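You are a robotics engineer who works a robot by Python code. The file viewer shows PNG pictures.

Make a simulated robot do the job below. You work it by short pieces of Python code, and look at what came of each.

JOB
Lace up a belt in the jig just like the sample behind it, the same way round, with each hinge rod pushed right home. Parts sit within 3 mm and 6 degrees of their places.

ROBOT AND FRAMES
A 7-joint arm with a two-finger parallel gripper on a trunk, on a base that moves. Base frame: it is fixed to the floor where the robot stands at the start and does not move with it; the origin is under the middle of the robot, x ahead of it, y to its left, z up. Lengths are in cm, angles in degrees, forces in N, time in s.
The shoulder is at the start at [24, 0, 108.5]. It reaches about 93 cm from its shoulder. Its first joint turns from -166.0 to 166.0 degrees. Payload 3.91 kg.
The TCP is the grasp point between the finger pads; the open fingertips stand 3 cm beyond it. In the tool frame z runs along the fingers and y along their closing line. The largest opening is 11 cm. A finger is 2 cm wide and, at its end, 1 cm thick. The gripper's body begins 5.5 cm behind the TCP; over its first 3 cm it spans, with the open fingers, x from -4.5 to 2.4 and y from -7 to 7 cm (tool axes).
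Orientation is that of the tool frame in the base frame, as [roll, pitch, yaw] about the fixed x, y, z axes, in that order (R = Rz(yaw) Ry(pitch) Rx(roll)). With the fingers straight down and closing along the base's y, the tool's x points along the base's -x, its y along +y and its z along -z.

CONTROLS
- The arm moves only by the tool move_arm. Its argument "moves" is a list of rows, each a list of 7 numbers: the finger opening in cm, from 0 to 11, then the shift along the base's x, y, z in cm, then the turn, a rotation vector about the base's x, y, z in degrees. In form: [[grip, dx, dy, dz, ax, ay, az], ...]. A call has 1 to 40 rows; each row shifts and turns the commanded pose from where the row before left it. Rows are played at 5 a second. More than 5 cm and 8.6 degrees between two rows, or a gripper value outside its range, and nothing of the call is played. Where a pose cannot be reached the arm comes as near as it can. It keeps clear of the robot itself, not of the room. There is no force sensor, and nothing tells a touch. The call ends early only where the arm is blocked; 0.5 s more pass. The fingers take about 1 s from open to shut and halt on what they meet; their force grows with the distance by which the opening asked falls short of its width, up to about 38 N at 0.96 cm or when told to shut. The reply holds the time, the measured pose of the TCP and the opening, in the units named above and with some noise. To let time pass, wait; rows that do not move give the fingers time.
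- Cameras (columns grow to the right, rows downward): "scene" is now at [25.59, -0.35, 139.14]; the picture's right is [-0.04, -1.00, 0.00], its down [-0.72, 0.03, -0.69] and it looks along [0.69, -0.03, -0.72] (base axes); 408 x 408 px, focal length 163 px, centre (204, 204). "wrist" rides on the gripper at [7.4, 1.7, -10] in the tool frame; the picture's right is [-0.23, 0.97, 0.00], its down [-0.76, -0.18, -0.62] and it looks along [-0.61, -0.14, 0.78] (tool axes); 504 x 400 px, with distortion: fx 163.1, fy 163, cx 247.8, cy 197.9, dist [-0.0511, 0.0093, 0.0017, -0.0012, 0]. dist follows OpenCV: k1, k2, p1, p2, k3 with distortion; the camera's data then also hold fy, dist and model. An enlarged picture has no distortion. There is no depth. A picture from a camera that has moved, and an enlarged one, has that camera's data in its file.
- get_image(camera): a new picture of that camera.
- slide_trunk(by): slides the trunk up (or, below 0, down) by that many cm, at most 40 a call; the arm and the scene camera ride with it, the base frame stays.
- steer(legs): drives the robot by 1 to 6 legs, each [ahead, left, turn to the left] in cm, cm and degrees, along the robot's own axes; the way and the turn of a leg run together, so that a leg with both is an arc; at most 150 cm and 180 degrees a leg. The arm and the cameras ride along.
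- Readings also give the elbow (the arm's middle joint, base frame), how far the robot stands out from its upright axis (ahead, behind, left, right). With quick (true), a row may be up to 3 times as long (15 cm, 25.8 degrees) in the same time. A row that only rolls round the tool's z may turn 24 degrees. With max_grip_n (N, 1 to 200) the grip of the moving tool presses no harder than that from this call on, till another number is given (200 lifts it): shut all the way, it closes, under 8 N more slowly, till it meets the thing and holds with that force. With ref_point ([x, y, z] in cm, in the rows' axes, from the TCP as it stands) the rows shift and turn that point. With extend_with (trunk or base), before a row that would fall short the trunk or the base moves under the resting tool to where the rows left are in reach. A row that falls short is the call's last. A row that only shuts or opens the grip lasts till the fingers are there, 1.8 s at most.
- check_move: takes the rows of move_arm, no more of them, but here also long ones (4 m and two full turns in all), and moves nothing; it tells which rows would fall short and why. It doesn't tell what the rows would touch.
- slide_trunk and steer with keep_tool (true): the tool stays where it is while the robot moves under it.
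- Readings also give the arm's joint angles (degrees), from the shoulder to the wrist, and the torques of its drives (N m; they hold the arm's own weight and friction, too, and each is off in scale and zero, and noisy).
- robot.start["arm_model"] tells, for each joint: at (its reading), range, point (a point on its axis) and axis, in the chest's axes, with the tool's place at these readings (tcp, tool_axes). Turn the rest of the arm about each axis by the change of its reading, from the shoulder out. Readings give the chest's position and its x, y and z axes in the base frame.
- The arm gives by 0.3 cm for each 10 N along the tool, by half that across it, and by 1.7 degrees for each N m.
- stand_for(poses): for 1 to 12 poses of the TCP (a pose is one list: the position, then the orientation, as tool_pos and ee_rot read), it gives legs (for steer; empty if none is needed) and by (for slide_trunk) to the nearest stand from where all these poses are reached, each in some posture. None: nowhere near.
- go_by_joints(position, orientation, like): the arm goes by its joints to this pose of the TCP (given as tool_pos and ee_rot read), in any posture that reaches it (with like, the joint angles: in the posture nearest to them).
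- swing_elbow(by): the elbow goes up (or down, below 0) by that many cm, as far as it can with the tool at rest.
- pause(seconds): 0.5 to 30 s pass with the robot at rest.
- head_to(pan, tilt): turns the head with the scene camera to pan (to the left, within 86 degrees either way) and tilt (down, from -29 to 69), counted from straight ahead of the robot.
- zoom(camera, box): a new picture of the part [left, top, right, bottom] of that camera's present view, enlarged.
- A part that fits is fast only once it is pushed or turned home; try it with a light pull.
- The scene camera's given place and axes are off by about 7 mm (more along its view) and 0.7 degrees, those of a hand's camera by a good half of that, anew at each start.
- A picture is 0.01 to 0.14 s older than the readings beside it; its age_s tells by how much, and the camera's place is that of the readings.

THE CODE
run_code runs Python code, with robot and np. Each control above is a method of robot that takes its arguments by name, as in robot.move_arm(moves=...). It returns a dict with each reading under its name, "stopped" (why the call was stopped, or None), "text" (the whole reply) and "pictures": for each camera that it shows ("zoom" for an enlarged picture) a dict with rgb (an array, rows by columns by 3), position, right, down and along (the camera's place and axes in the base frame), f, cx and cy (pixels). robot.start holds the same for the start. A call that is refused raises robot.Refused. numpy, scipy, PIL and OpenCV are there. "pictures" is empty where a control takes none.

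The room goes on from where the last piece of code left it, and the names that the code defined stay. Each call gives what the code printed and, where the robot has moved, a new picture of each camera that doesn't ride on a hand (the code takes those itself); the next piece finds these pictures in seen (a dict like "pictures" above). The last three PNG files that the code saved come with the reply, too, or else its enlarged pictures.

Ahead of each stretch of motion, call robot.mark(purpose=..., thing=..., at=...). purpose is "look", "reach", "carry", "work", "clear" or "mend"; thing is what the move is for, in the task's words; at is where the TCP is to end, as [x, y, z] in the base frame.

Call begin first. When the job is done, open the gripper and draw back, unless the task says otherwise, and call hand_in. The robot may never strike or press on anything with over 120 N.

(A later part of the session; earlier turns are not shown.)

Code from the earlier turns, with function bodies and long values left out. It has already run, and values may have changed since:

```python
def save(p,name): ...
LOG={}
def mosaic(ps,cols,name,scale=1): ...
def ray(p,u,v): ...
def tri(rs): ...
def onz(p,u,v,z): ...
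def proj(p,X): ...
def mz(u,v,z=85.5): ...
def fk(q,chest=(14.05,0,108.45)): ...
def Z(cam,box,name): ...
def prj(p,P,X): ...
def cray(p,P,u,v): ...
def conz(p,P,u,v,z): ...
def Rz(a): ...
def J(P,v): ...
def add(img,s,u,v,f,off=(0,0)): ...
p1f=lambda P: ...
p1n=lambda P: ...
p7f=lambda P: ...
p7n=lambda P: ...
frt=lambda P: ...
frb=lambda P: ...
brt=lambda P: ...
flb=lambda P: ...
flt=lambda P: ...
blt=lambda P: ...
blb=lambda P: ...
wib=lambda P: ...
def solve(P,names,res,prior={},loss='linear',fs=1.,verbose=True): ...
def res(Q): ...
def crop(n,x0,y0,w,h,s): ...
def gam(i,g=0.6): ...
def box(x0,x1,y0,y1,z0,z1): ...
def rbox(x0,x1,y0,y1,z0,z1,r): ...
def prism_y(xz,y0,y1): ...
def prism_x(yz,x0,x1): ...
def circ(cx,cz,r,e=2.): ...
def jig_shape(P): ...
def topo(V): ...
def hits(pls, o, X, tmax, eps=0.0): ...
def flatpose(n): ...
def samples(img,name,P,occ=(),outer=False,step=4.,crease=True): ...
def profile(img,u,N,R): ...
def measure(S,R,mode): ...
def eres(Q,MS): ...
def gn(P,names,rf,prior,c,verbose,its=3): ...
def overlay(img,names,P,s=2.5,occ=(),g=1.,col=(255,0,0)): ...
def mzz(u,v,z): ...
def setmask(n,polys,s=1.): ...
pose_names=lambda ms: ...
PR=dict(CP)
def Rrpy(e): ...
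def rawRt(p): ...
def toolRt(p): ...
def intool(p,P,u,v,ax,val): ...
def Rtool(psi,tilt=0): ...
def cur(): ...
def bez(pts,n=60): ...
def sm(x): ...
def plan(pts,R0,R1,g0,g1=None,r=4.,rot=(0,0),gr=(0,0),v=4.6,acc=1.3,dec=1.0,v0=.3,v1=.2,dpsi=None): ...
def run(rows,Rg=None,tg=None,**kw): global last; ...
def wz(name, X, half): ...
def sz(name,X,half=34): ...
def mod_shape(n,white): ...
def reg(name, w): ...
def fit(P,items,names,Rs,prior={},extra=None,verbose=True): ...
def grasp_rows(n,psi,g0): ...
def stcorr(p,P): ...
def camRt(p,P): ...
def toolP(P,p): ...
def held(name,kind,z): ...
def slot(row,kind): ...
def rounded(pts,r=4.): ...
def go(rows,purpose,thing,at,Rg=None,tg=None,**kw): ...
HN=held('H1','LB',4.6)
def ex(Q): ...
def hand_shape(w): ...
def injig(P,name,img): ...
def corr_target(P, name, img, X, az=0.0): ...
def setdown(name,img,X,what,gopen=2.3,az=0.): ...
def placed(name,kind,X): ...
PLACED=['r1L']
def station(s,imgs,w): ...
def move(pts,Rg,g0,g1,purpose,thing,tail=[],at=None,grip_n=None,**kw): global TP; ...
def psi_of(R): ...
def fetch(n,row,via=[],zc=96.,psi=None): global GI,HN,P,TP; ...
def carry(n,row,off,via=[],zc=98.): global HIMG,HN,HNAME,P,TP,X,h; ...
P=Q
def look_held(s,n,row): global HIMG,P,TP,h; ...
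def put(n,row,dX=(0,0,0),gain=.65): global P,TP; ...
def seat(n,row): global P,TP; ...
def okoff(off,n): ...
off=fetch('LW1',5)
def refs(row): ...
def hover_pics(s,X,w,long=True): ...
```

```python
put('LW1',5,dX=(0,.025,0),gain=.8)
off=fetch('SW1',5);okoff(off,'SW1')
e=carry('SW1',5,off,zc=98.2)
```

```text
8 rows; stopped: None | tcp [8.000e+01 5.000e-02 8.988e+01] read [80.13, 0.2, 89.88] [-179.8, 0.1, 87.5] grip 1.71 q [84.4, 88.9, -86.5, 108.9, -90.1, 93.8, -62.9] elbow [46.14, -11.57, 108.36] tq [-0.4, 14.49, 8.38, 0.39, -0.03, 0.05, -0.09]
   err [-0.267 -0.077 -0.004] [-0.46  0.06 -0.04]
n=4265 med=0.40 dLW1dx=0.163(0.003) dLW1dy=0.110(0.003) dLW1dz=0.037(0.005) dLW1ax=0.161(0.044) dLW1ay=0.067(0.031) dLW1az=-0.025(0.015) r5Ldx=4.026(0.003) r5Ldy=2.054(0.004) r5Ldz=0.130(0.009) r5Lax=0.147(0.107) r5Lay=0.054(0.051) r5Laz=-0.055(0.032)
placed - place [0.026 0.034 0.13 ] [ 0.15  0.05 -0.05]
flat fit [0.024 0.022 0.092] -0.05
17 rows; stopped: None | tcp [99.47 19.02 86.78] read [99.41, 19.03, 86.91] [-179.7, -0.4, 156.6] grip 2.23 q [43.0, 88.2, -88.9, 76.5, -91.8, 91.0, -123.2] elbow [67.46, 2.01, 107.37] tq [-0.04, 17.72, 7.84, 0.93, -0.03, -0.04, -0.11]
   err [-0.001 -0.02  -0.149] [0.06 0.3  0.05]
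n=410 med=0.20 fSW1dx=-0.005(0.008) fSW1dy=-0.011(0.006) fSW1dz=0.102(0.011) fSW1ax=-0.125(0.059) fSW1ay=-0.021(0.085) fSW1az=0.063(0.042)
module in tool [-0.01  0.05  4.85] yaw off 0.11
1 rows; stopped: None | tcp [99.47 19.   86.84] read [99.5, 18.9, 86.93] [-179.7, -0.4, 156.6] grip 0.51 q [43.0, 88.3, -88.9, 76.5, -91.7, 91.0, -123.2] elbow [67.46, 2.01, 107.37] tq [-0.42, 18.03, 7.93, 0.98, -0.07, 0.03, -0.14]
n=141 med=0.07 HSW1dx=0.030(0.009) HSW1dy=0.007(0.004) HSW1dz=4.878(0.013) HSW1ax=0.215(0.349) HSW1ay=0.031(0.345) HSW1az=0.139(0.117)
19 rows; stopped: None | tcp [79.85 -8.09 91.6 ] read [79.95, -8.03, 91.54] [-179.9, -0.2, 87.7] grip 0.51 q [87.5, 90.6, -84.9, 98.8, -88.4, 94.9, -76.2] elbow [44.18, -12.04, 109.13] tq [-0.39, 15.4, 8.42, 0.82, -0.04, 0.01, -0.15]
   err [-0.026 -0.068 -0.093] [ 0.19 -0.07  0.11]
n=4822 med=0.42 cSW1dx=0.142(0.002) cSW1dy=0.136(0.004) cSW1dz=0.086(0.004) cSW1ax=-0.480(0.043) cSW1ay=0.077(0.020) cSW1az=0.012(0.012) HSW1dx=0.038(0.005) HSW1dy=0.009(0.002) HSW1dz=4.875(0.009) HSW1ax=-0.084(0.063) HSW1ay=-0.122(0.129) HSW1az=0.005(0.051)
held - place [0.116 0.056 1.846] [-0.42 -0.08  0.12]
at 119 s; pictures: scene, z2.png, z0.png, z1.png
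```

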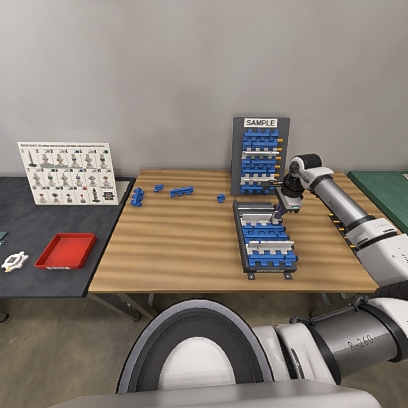

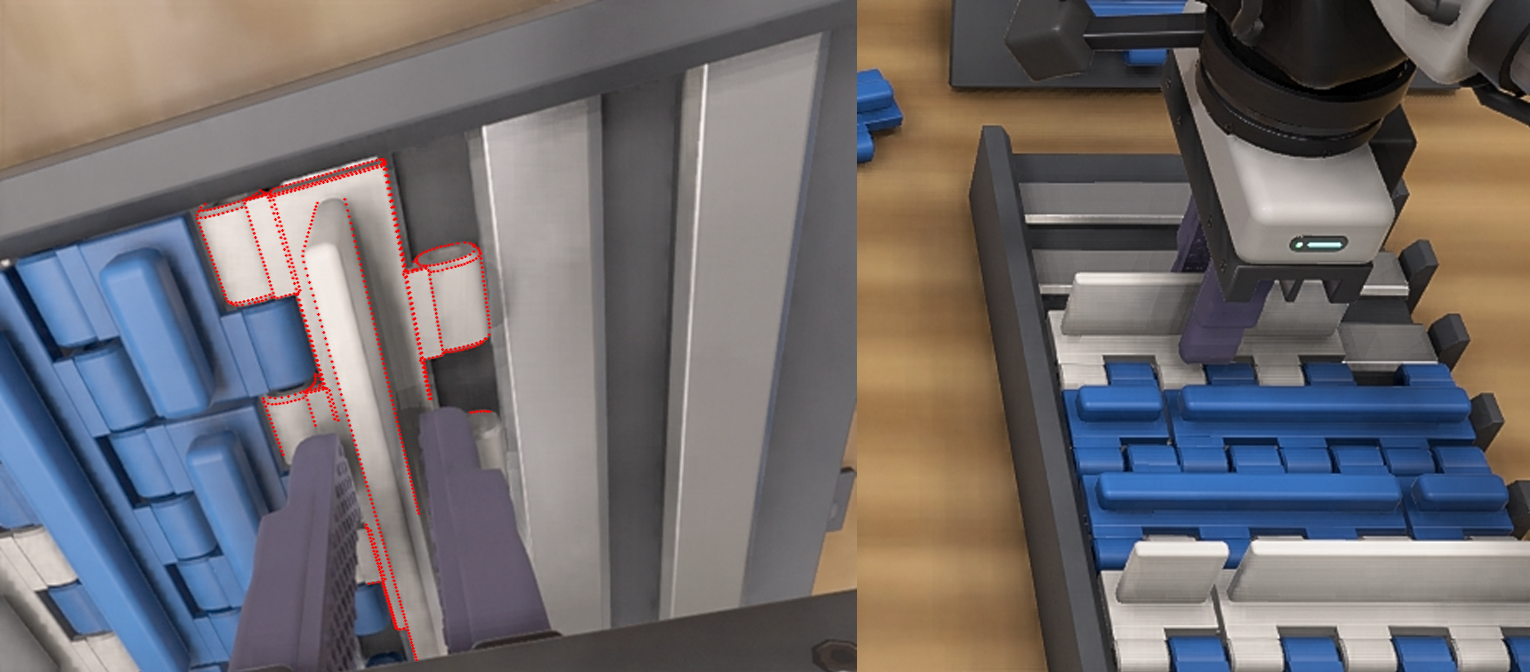

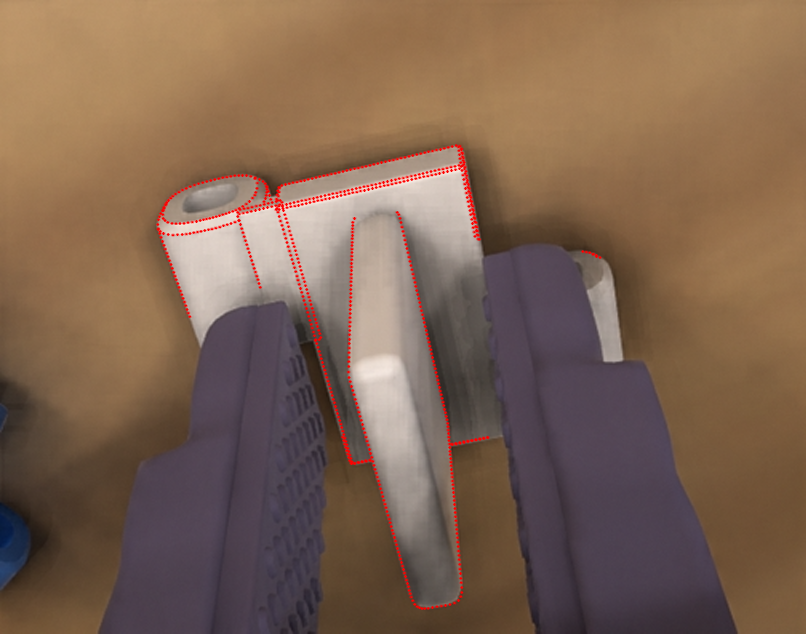

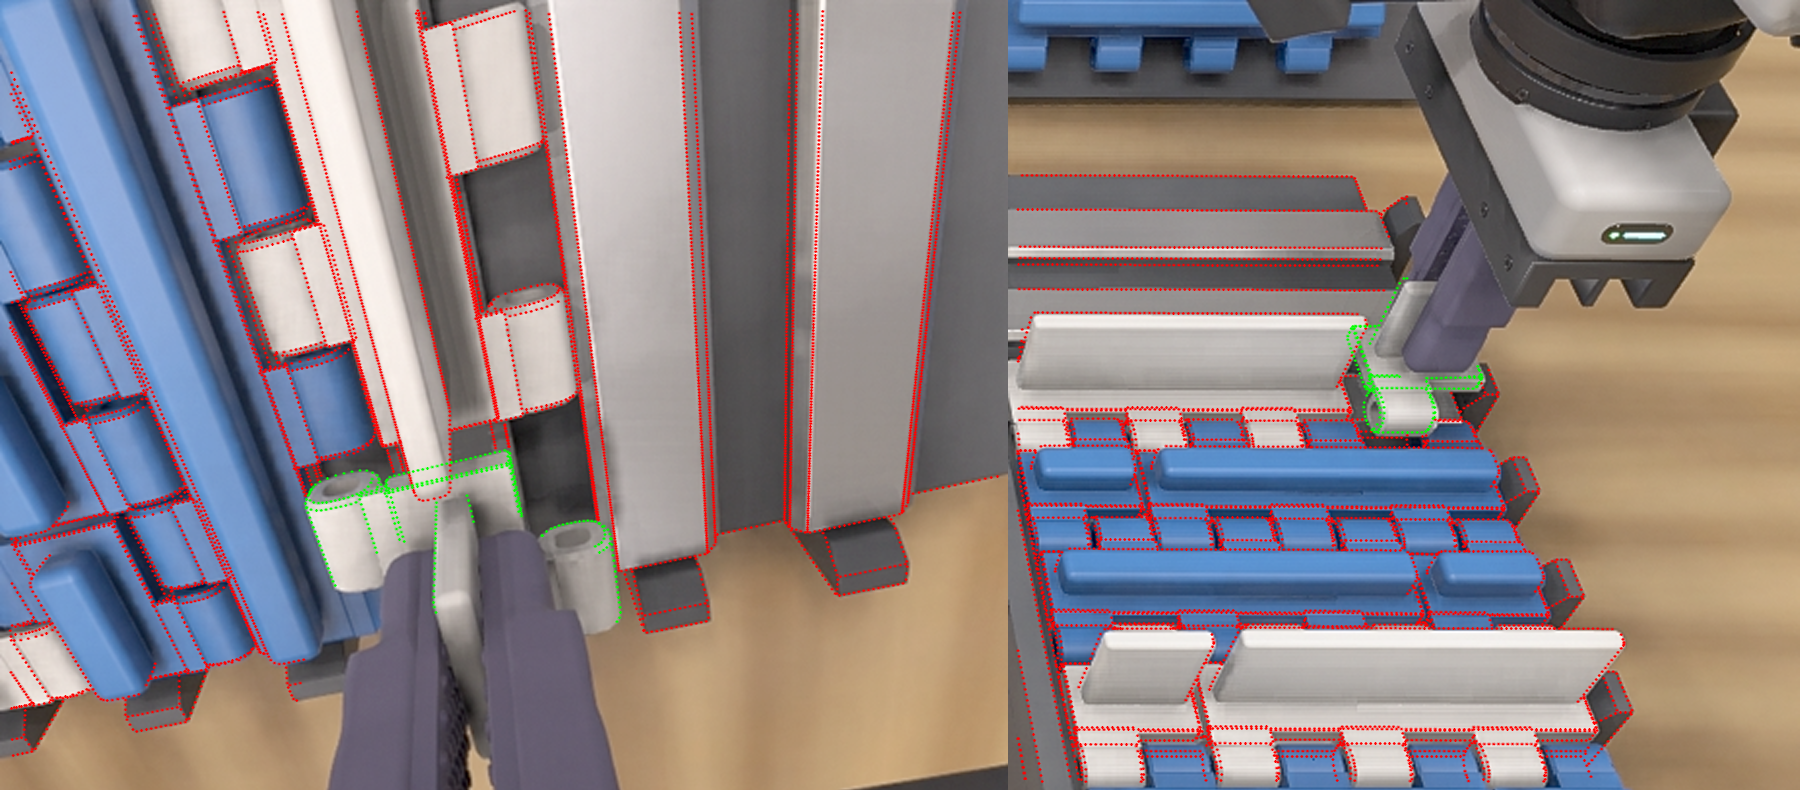

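```python
put('SW1',5,dX=(0,.015,0),gain=.8)
off=fetch('LB2',6);okoff(off,'LB2')
e=carry('LB2',6,off,via=[[88,9,98]],zc=98)
```

```text
8 rows; stopped: None | tcp [79.81 -8.15 89.9 ] read [79.83, -8.08, 89.91] [179.8, -0.2, 87.1] grip 1.75 q [87.8, 88.7, -85.7, 99.2, -90.4, 94.2, -75.8] elbow [44.14, -11.77, 107.75] tq [-0.14, 15.66, 8.34, 0.61, -0.05, 0.04, -0.09]
   err [-0.077 -0.15  -0.003] [ 0.26 -0.24 -0.24]
n=4883 med=0.42 dSW1dx=0.049(0.002) dSW1dy=0.086(0.003) dSW1dz=0.113(0.004) dSW1ax=-0.394(0.043) dSW1ay=0.013(0.020) dSW1az=-0.085(0.014) r5Sdx=4.038(0.003) r5Sdy=-6.008(0.008) r5Sdz=0.185(0.014) r5Sax=-0.512(0.169) r5Say=-0.166(0.050) r5Saz=-0.087(0.061)
placed - place [ 0.038 -0.028  0.185] [-0.51 -0.17 -0.09]
flat fit [ 0.024 -0.051  0.092] -0.12
18 rows; stopped: None | tcp [102.17  30.78  86.59] read [102.19, 30.89, 86.49] [179.9, -0.3, 100.6] grip 2.73 q [28.0, 88.3, -90.3, 67.9, -91.2, 88.8, -60.5] elbow [72.53, 10.19, 107.63] tq [-0.05, 18.85, 7.31, 0.96, -0.06, -0.03, -0.12]
   err [-0.113 -0.128 -0.023] [ 0.31 -0.13 -0.05]
n=327 med=0.13 fLB2dx=0.079(0.007) fLB2dy=0.107(0.007) fLB2dz=-0.008(0.015) fLB2ax=-0.073(0.087) fLB2ay=0.057(0.096) fLB2az=0.041(0.052)
module in tool [-0.    0.03  4.55] yaw off -0.01
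1 rows; stopped: None | tcp [102.17  30.78  86.59] read [102.19, 30.89, 86.5] [179.8, -0.3, 100.6] grip 1.08 q [28.0, 88.3, -90.3, 67.9, -91.2, 88.8, -60.5] elbow [72.53, 10.19, 107.63] tq [-0.05, 18.87, 7.36, 1.02, -0.04, 0.02, -0.09]
n=187 med=0.12 HLB2dx=-0.003(0.007) HLB2dy=-0.016(0.009) HLB2dz=4.540(0.019) HLB2ax=0.125(0.346) HLB2ay=-0.370(0.272) HLB2az=-0.037(0.092)
18 rows; stopped: None | tcp [83.99 -4.15 91.22] read [84.07, -4.08, 91.32] [179.9, -0.2, 87.6] grip 1.08 q [80.2, 89.7, -84.6, 96.3, -89.6, 95.2, -71.4] elbow [48.77, -10.93, 108.51] tq [-0.68, 15.43, 7.83, 0.65, -0.13, -0.09, -0.18]
   err [-0.083  0.014 -0.135] [ 0.06 -0.25  0.26]
n=2396 med=0.38 cLB2dx=0.085(0.005) cLB2dy=0.050(0.005) cLB2dz=0.136(0.005) cLB2ax=0.035(0.050) cLB2ay=0.154(0.047) cLB2az=-0.081(0.018) HLB2dx=0.005(0.004) HLB2dy=-0.015(0.005) HLB2dz=4.538(0.011) HLB2ax=0.328(0.187) HLB2ay=-0.305(0.148) HLB2az=-0.054(0.057)
held - place [0.007 0.079 1.853] [-0.21  0.24  0.23]
at 131 s; pictures: scene, z2.png, z0.png, z1.png
```

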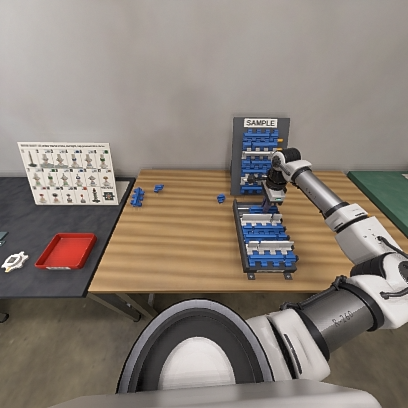

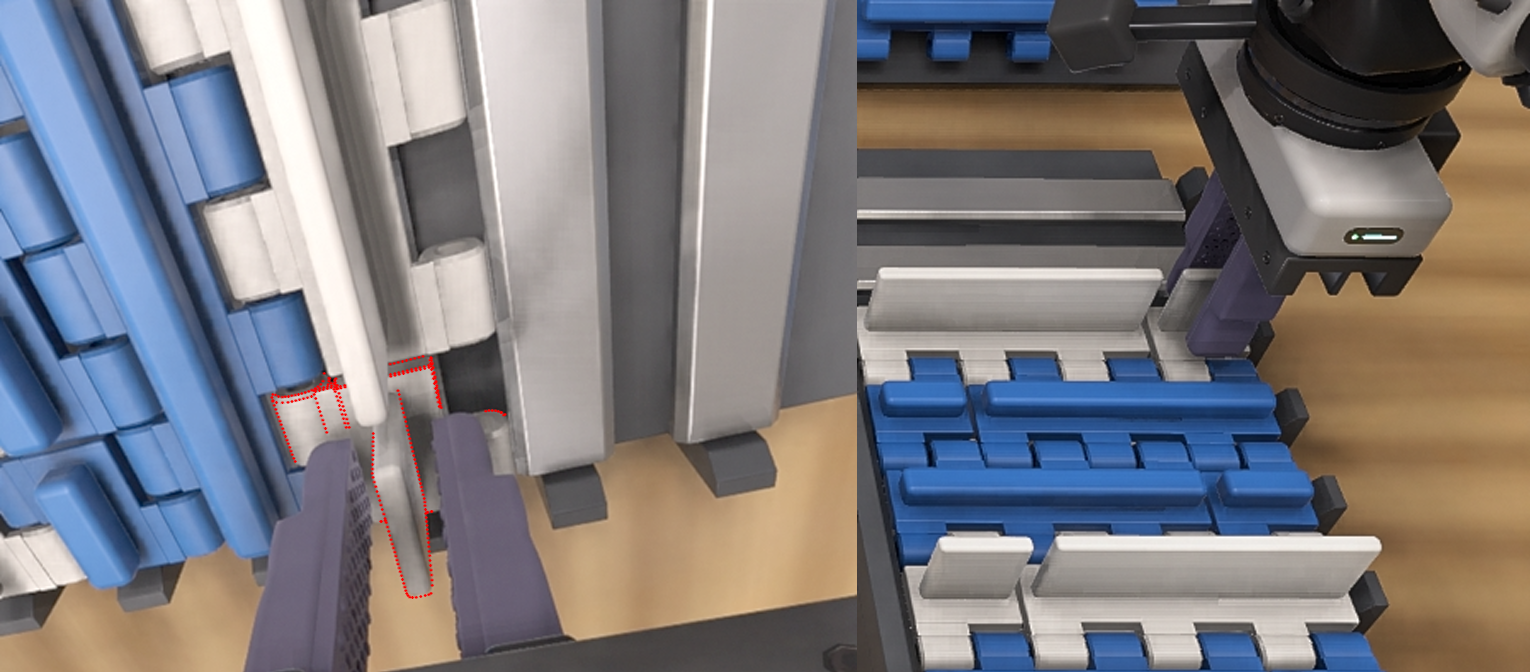

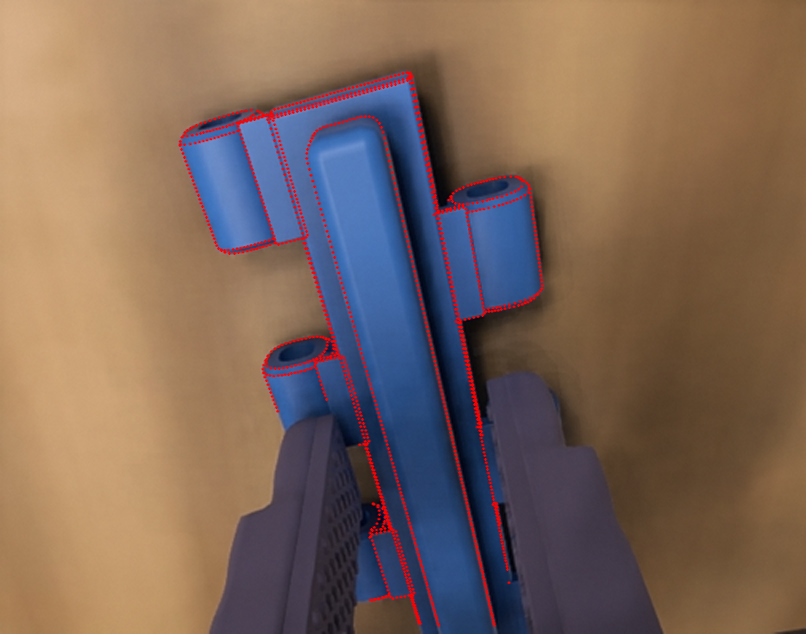

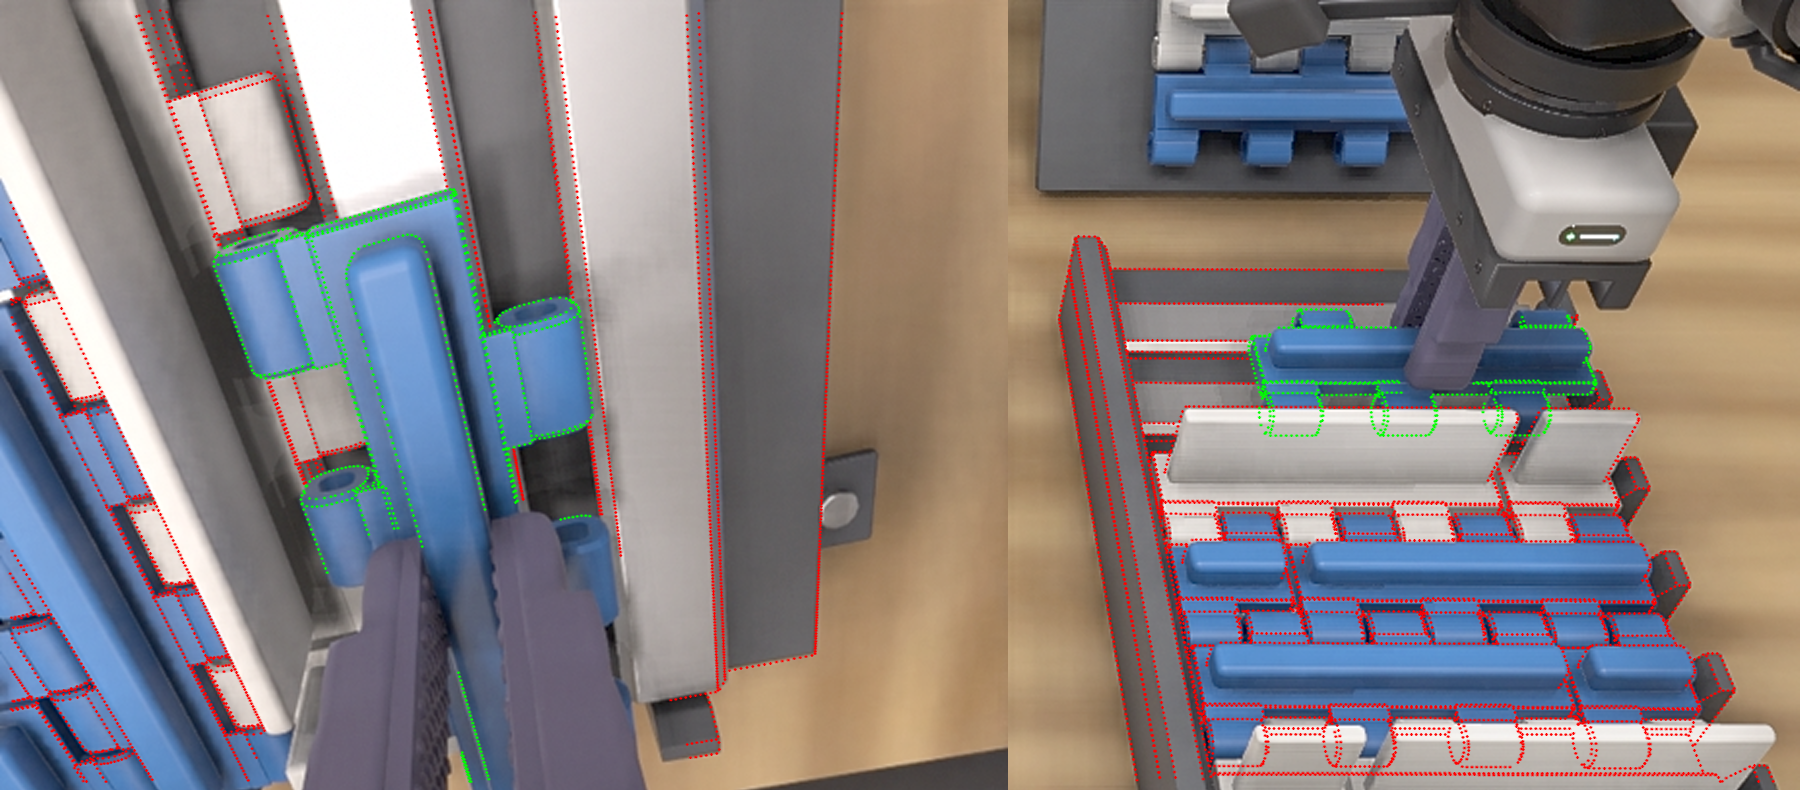

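```python
put('LB2',6,dX=(0,.005,0),gain=.8)
off=fetch('SB5',6,via=[[89,7,96]]);okoff(off,'SB5')
```

```text
8 rows; stopped: None | tcp [84.08 -4.25 89.4 ] read [84.09, -4.3, 89.54] [179.9, -0.2, 87.6] grip 2.3 q [80.3, 88.4, -86.1, 96.4, -90.9, 93.9, -71.5] elbow [48.44, -10.8, 107.59] tq [-0.52, 15.82, 8.23, 0.92, -0.08, 0.07, -0.08]
   err [ 0.034 -0.081 -0.168] [-0.09 -0.02  0.08]
n=3444 med=0.42 dLB2dx=0.012(0.004) dLB2dy=0.077(0.003) dLB2dz=0.168(0.005) dLB2ax=0.136(0.049) dLB2ay=0.224(0.048) dLB2az=0.047(0.019) r6Ldx=8.026(0.004) r6Ldy=-1.937(0.004) r6Ldz=0.080(0.009) r6Lax=-0.033(0.121) r6Lay=0.036(0.112) r6Laz=0.215(0.039)
placed - place [0.026 0.043 0.08 ] [-0.03  0.04  0.21]
flat fit [0.028 0.045 0.089] 0.2
13 rows; stopped: None | tcp [96.69 11.44 86.45] read [96.68, 11.58, 86.45] [180.0, -0.1, 102.0] grip 2.8 q [52.9, 86.3, -88.5, 81.3, -93.8, 90.9, -73.5] elbow [63.58, -2.39, 106.95] tq [-0.49, 17.83, 7.88, 1.01, -0.05, 0.04, -0.17]
   err [-0.167 -0.181 -0.161] [-0.01  0.07 -0.1 ]
n=187 med=0.24 fSB5dx=0.076(0.007) fSB5dy=0.122(0.010) fSB5dz=0.114(0.017) fSB5ax=0.035(0.096) fSB5ay=-0.033(0.094) fSB5az=-0.073(0.077)
module in tool [0.04 0.1  4.53] yaw off -0.17
at 136 s; pictures: scene, z2.png, z0.png
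```

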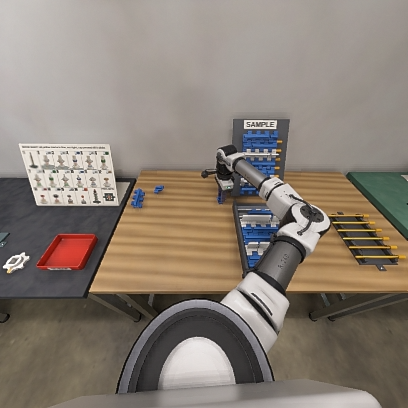

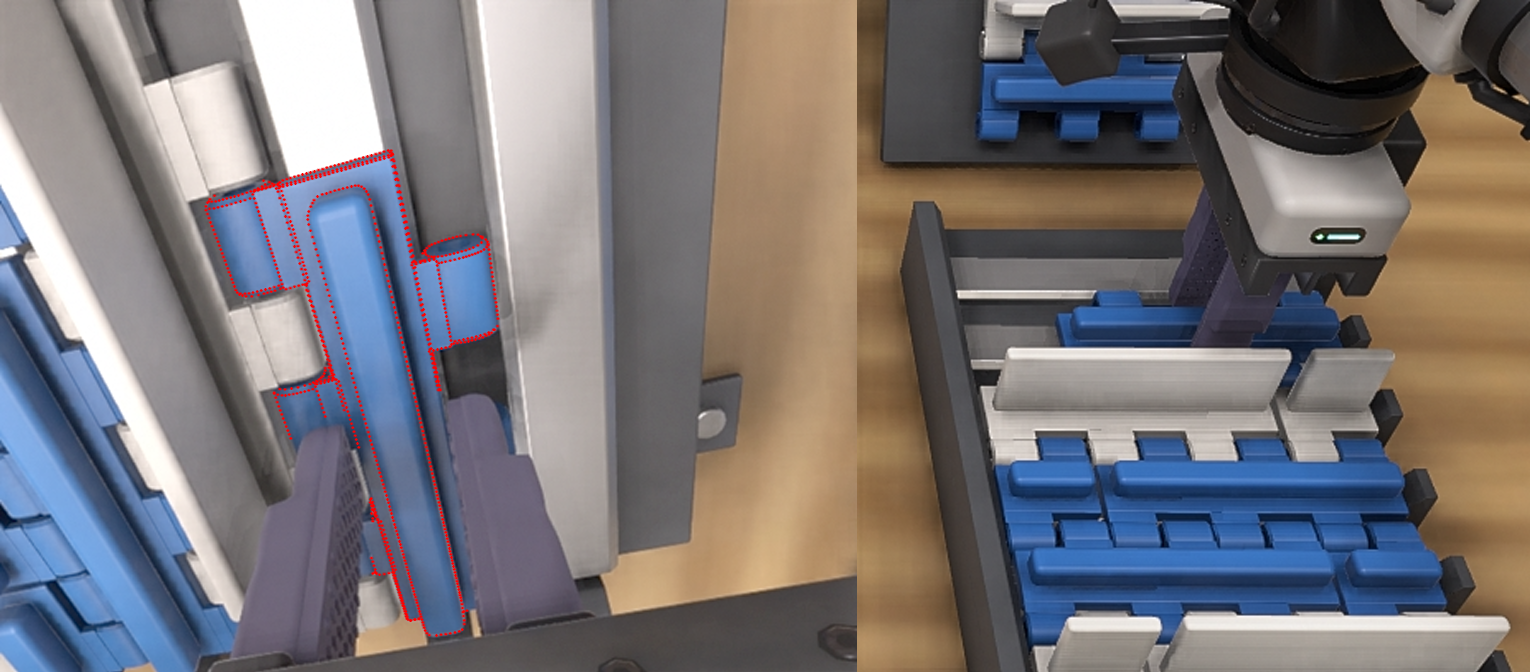

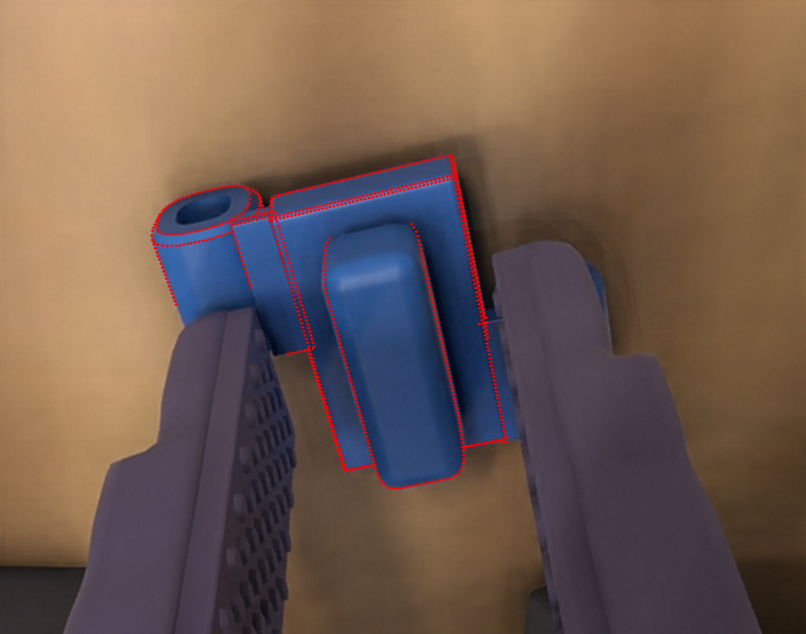

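```python
print(last['text'])
p=dict(robot.get_image(camera='scene')['pictures']['scene'],cam='scene');print({k:v for k,v in p.items() if k!='rgb'})
for k in ('dLB2s','cLB2s','dSW1s','s3s'): print(k,LOG[k]['position'],LOG[k]['along'])
sz('k2',[99,6,92]);mosaic([overlay('k2',['jig'],P,2.4)],1,'z0.png')
```

```text
clock: 135.9
tool_pos: [96.68, 11.58, 86.45]
ee_rot: [180.0, -0.1, 102.0]
gripper_width: 2.8
joint angles: [52.9, 86.3, -88.5, 81.3, -93.8, 90.9, -73.5]
joint torques: [-0.49, 17.83, 7.88, 1.01, -0.05, 0.04, -0.17]
elbow: [63.58, -2.39, 106.95]
joints allow a turn about the tool's z of: [240.0, -90.0]
trunk travel left (down, up): [-60.0, 8.2]
robot x, y, heading: [14.79, 23.78, -0.0]
stands out: [87.8, 34.0, 34.0, 34.0]
chest position: [28.99, 24.11, 108.97]
chest axes: [[1.0, 0.0014, 0.0], [-0.0014, 1.0, 0.0], [0.0, 0.0, 1.0]]
head pan, tilt: [-2.3, 46.2]
{'position': array([ 40.54,  23.67, 139.63]), 'right': array([-0.0395, -0.9992,  0.    ]), 'down': array([-0.7213,  0.0285, -0.692 ]), 'along': array([ 0.6915, -0.0274, -0.7219]), 'f': 163.4, 'cx': 204.0, 'cy': 204.0, 'age_s': 0.043, 'cam': 'scene'}
dLB2s [ 40.53  23.67 138.94] [ 0.6915 -0.0274 -0.7219]
cLB2s [ 40.54  23.67 138.94] [ 0.6915 -0.0274 -0.7219]
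dSW1s [ 40.53  23.67 138.89] [ 0.6915 -0.0274 -0.7219]
s3s [ 40.53  23.67 139.13] [ 0.6915 -0.0274 -0.7219]
at 136 s; pictures: z0.png
```

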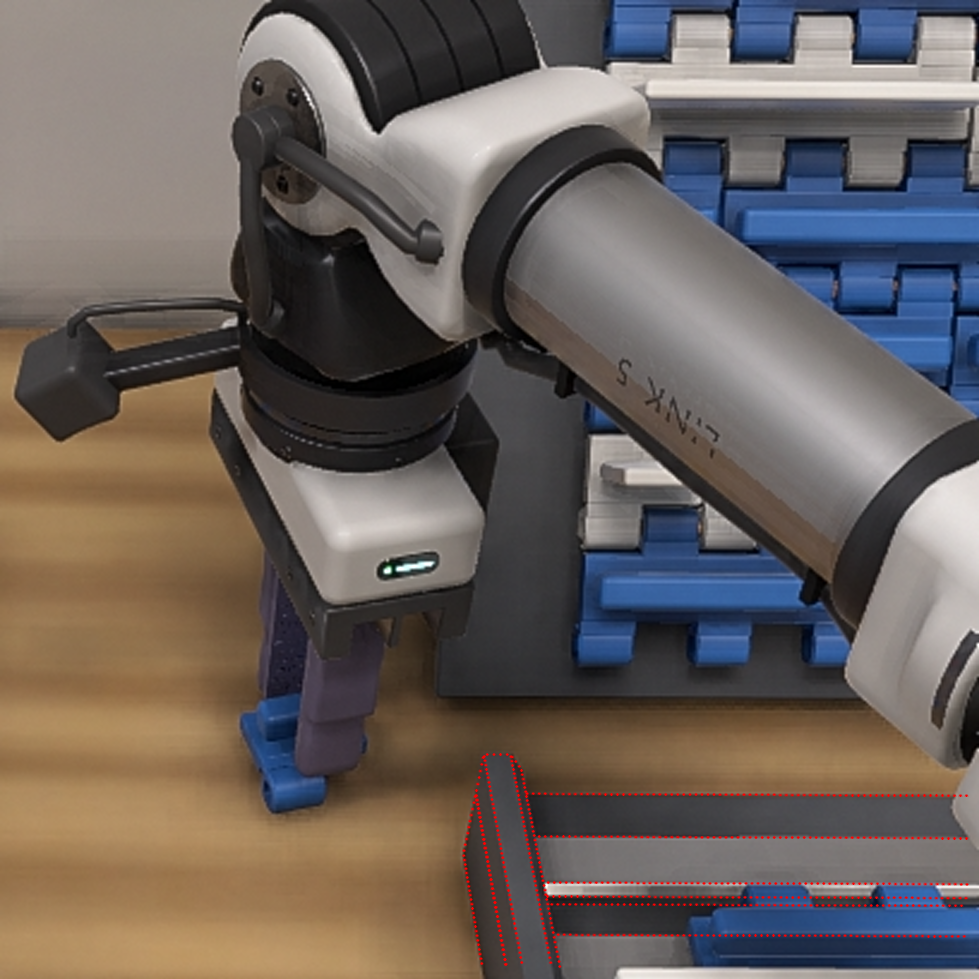

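```python
e=carry('SB5',6,off,zc=98)
```

```text
1 rows; stopped: None | tcp [96.69 11.44 86.46] read [96.68, 11.58, 86.46] [180.0, -0.1, 102.0] grip 1.09 q [52.9, 86.3, -88.5, 81.3, -93.8, 90.9, -73.5] elbow [63.58, -2.39, 106.95] tq [-0.21, 17.38, 7.98, 1.26, -0.02, 0.01, -0.15]
n=115 med=0.13 HSB5dx=0.036(0.010) HSB5dy=0.005(0.009) HSB5dz=4.553(0.018) HSB5ax=-0.639(0.425) HSB5ay=-0.016(0.327) HSB5az=-0.204(0.194)
12 rows; stopped: None | tcp [84.39  3.82 91.42] read [84.58, 3.72, 91.38] [-179.9, 0.1, 87.5] grip 1.09 q [75.8, 89.0, -84.7, 104.1, -89.8, 95.5, -59.3] elbow [51.16, -9.94, 108.26] tq [-0.82, 14.3, 7.77, 0.11, -0.16, -0.08, -0.2]
   err [-0.011  0.033  0.047] [-0.29  0.05  0.14]
n=1894 med=0.39 cSB5dx=0.073(0.007) cSB5dy=-0.059(0.004) cSB5dz=-0.085(0.008) cSB5ax=0.034(0.037) cSB5ay=0.047(0.055) cSB5az=0.070(0.022) HSB5dx=0.035(0.007) HSB5dy=0.003(0.006) HSB5dz=4.566(0.015) HSB5ax=-0.734(0.241) HSB5ay=0.161(0.216) HSB5az=-0.190(0.117)
held - place [ 0.053 -0.046  1.799] [-0.1  -0.64  0.41]
at 140 s; pictures: scene, z1.png
```

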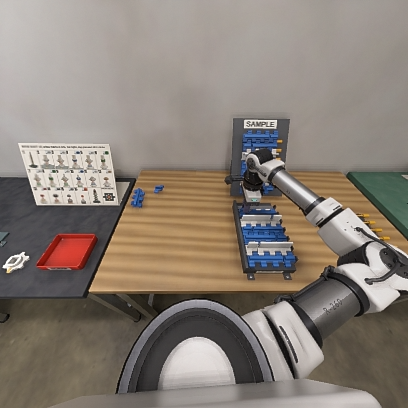

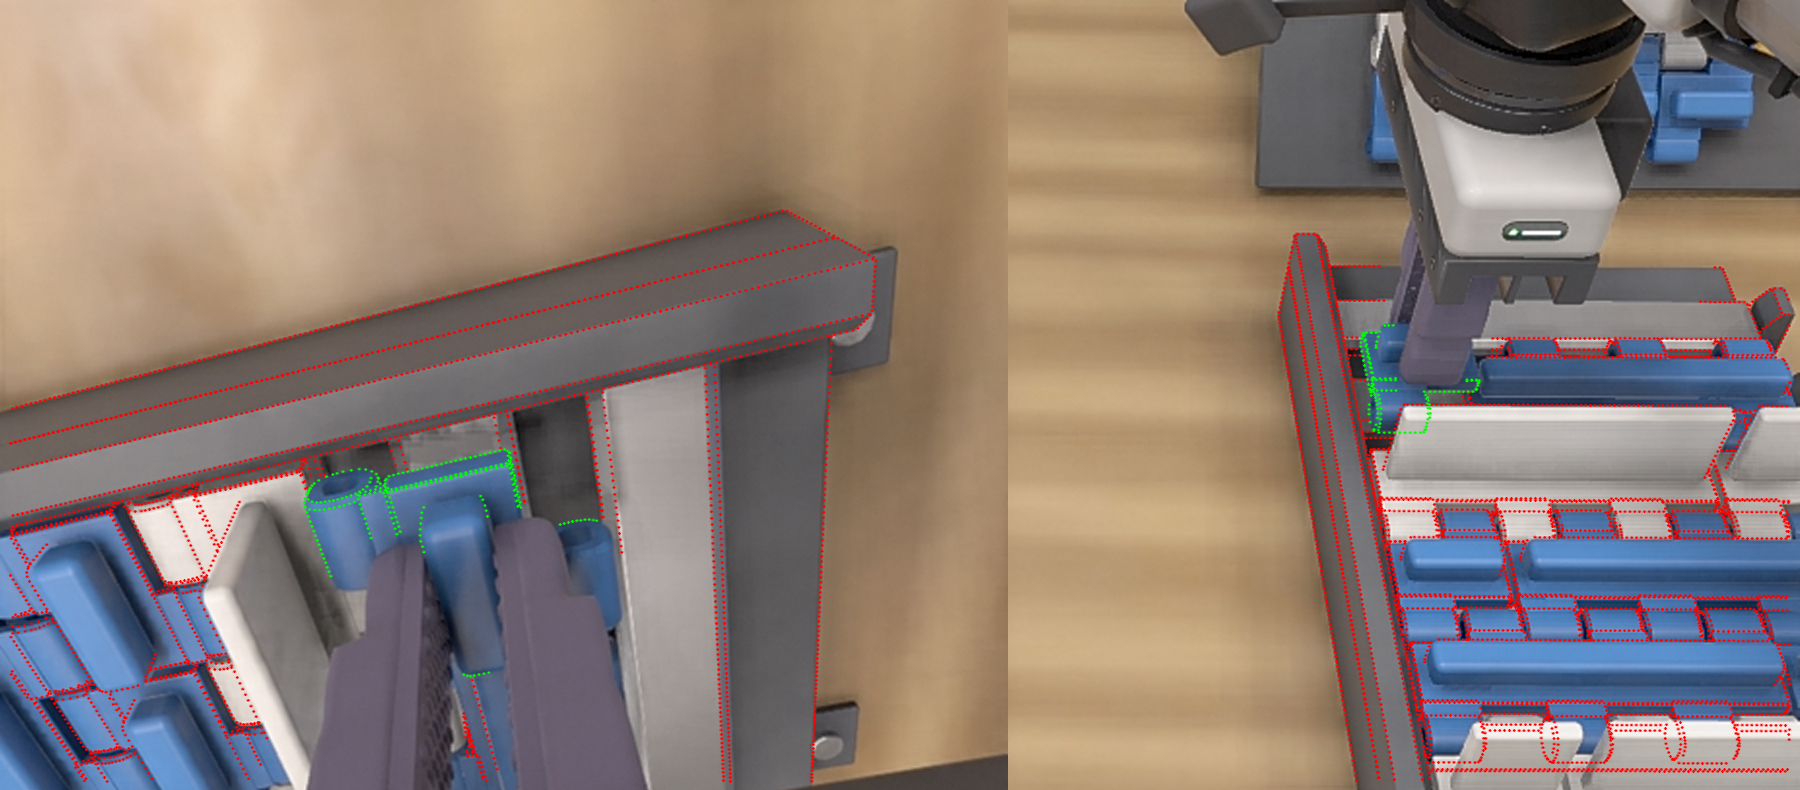

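```python
put('SB5',6,dX=(0,.02,0),gain=.75)
off=fetch('LB1',7,psi=P['LB1a']+270);okoff(off,'LB1')
e=carry('LB1',7,off,zc=97.5)
```

```text
8 rows; stopped: None | tcp [84.43  3.78 89.53] read [84.39, 3.85, 89.46] [-179.7, 0.0, 87.1] grip 2.3 q [75.8, 87.8, -86.4, 104.0, -91.1, 94.2, -59.0] elbow [51.29, -9.91, 107.55] tq [-0.73, 14.45, 8.26, 0.69, -0.05, 0.04, -0.18]
   err [-0.01  -0.022 -0.068] [ 0.13 -0.15 -0.2 ]
n=2041 med=0.48 dSB5dx=0.029(0.005) dSB5dy=0.057(0.003) dSB5dz=0.010(0.006) dSB5ax=-0.126(0.036) dSB5ay=0.084(0.052) dSB5az=-0.002(0.023) r6Sdx=8.041(0.006) r6Sdy=6.056(0.012) r6Sdz=0.053(0.016) r6Sax=-1.143(0.215) r6Say=0.145(0.180) r6Saz=-0.038(0.102)
placed - place [0.041 0.036 0.053] [-1.14  0.15 -0.04]
flat fit [0.053 0.088 0.09 ] -0.12
22 rows; stopped: None | tcp [98.89 52.2  86.74] read [99.07, 52.21, 86.67] [-179.9, -0.1, -177.6] grip 2.72 q [3.8, 88.3, -89.9, 57.8, -91.4, 89.4, -128.3] elbow [75.17, 25.5, 107.67] tq [-0.45, 20.09, 6.41, 1.01, -0.1, -0.05, -0.09]
   err [-0.09  -0.072  0.132] [-0.13  0.15 -0.17]
n=354 med=0.13 fLB1dx=0.035(0.007) fLB1dy=0.073(0.007) fLB1dz=-0.020(0.014) fLB1ax=0.059(0.090) fLB1ay=-0.008(0.086) fLB1az=0.048(0.046)
module in tool [-0.07  0.    4.69] yaw off -0.12
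1 rows; stopped: None | tcp [98.9  52.2  86.72] read [99.08, 52.21, 86.65] [-179.9, 0.0, -177.6] grip 1.07 q [3.8, 88.3, -89.9, 57.9, -91.4, 89.3, -128.3] elbow [75.17, 25.5, 107.67] tq [-0.02, 20.43, 6.57, 0.93, -0.04, 0.07, -0.16]
n=191 med=0.12 HLB1dx=-0.068(0.006) HLB1dy=0.001(0.008) HLB1dz=4.662(0.018) HLB1ax=0.064(0.336) HLB1ay=-0.109(0.261) HLB1az=-0.034(0.088)
23 rows; stopped: None | tcp [88.23 -0.35 91.45] read [88.26, -0.28, 91.43] [179.9, -0.2, 87.7] grip 1.07 q [72.3, 89.3, -84.8, 92.0, -90.3, 95.1, -67.9] elbow [53.06, -9.22, 108.8] tq [-0.27, 16.36, 8.22, 0.96, -0.11, -0.02, -0.13]
   err [-0.005 -0.068 -0.03 ] [ 0.18 -0.18  0.16]
n=1958 med=0.37 cLB1dx=0.037(0.008) cLB1dy=0.028(0.004) cLB1dz=-0.026(0.006) cLB1ax=0.212(0.046) cLB1ay=0.030(0.070) cLB1az=0.056(0.019) HLB1dx=-0.056(0.007) HLB1dy=-0.014(0.008) HLB1dz=4.690(0.019) HLB1ax=0.173(0.290) HLB1ay=-0.642(0.269) HLB1az=-0.005(0.085)
held - place [0.03  0.007 1.766] [-0.25  0.03  0.22]
at 153 s; pictures: scene, z2.png, z0.png, z1.png
```

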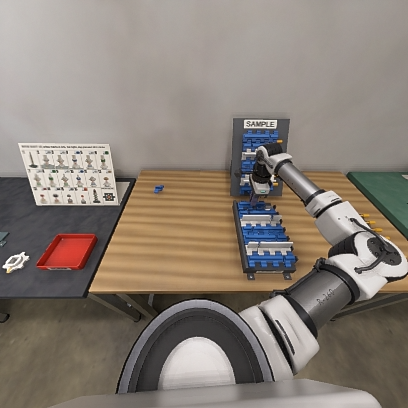

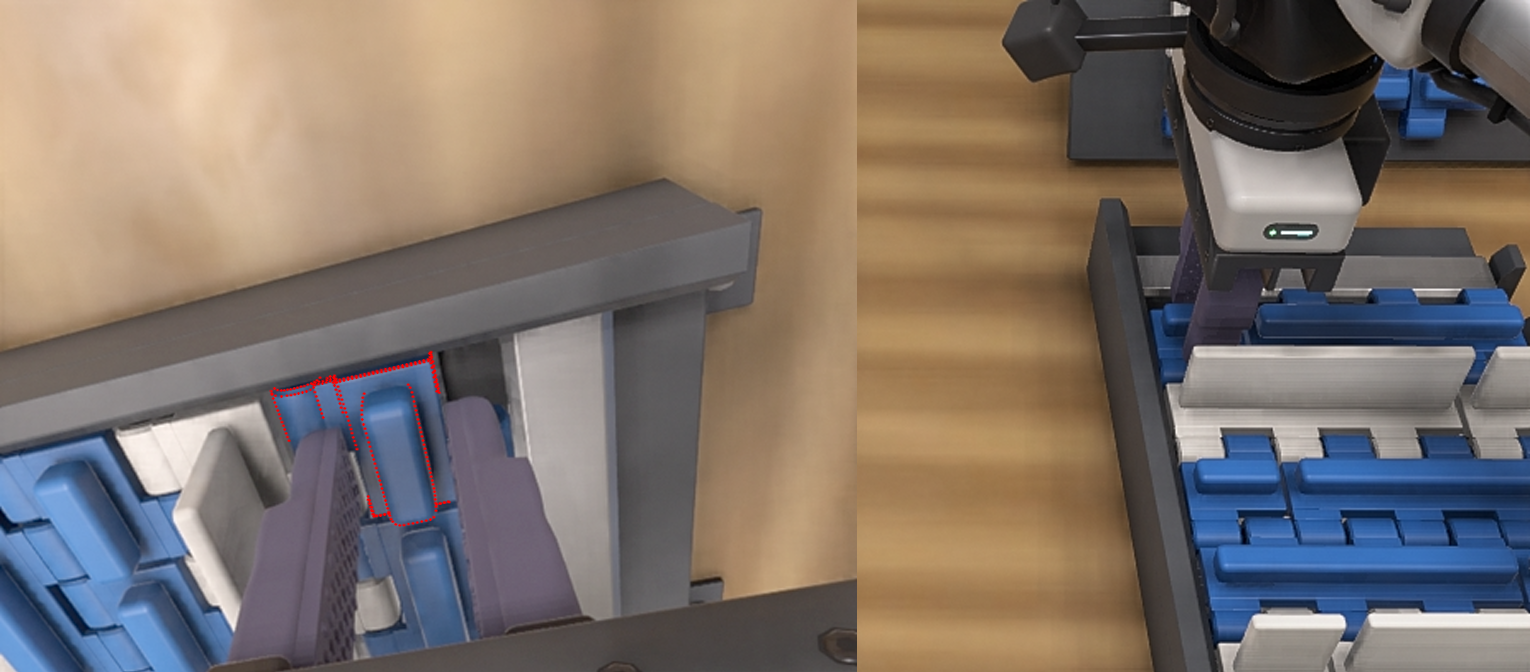

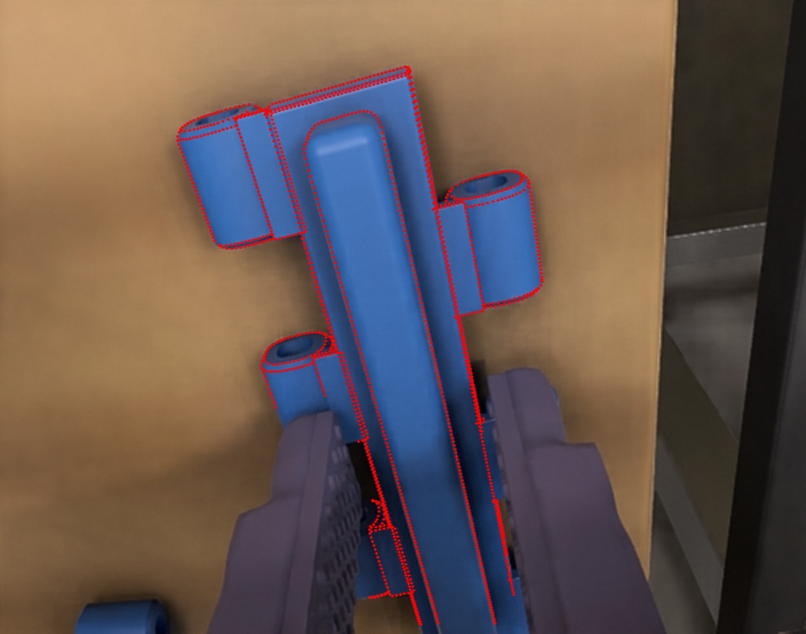

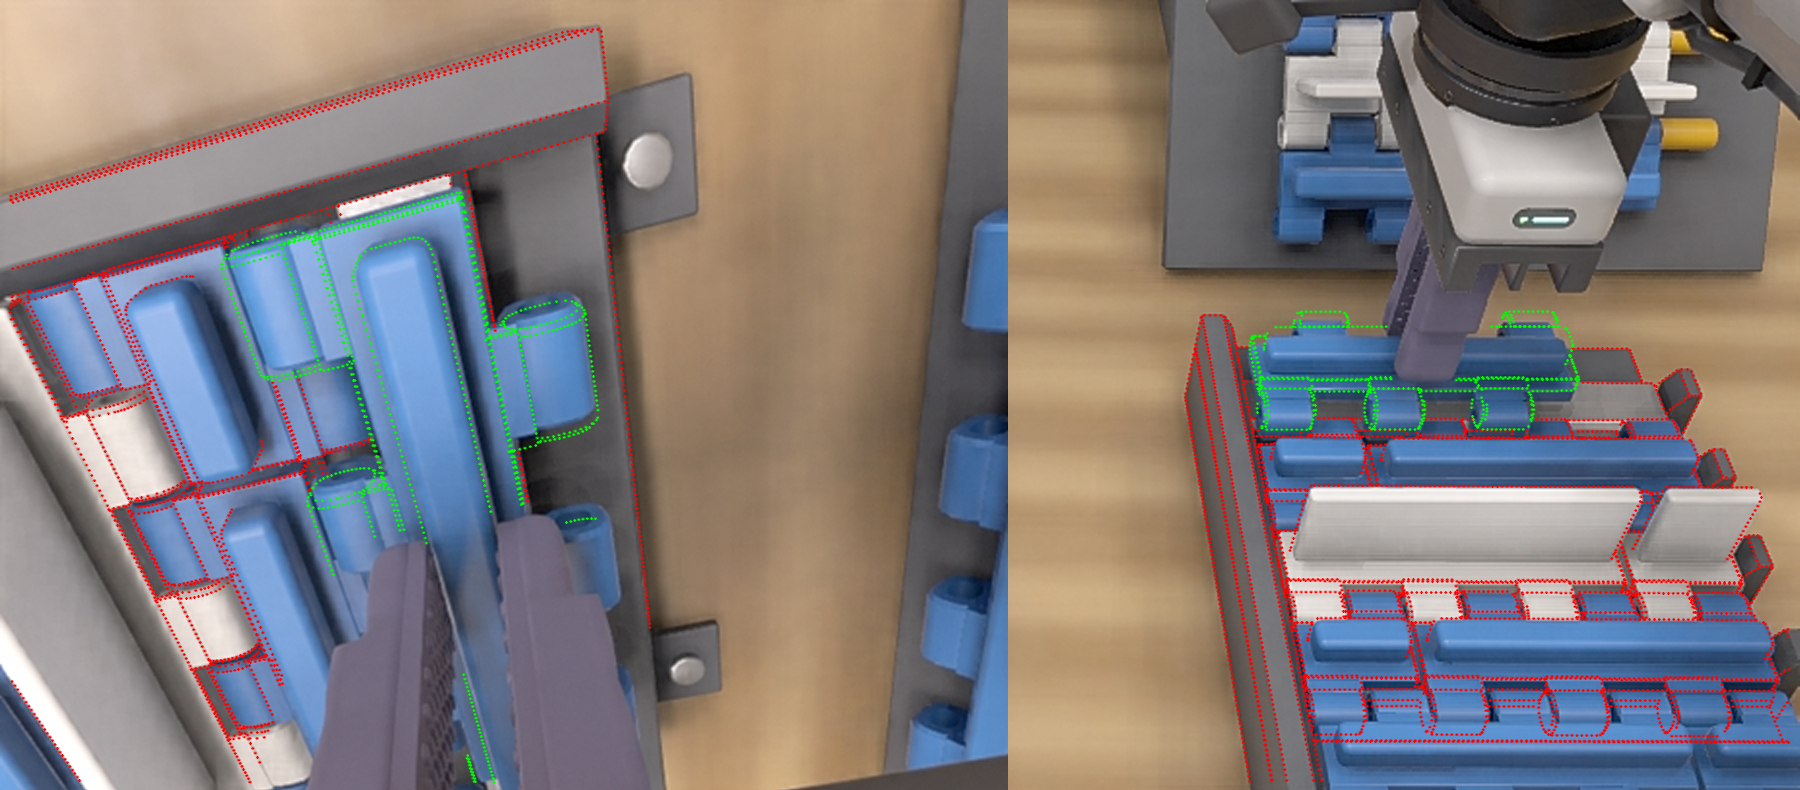

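```python
for k,sd in zip(HN,(.2,.05,.5,2,3,.7)): PR[k]=(P[k],sd)
P[HNAME+'dz']+=.5;PR[HNAME+'dz']=(P[HNAME+'dz'],.5)
old_c=LOG['cLB1c']
e=look_held('cLB1x','LB1',7)
print([round(P[k],3) for k in HN])
mosaic([gam(old_c['rgb'],.7),gam(LOG['cLB1xc']['rgb'],.7)],2,'z0.png',1.7)
```

```text
n=2314 med=0.32 cLB1xdx=0.023(0.008) cLB1xdy=0.023(0.004) cLB1xdz=-0.016(0.006) cLB1xax=0.291(0.045) cLB1xay=-0.078(0.071) cLB1xaz=0.075(0.019) HLB1dx=-0.051(0.004) HLB1dy=0.002(0.006) HLB1dz=5.303(0.011) HLB1ax=-0.395(0.239) HLB1ay=-0.038(0.153) HLB1az=-0.138(0.056)
held - place [0.043 0.017 1.163] [ 0.44 -0.64  0.37]
[-0.051, 0.002, 5.303, -0.395, -0.038, -0.138]
at 153 s; pictures: z1.png, z0.png
```

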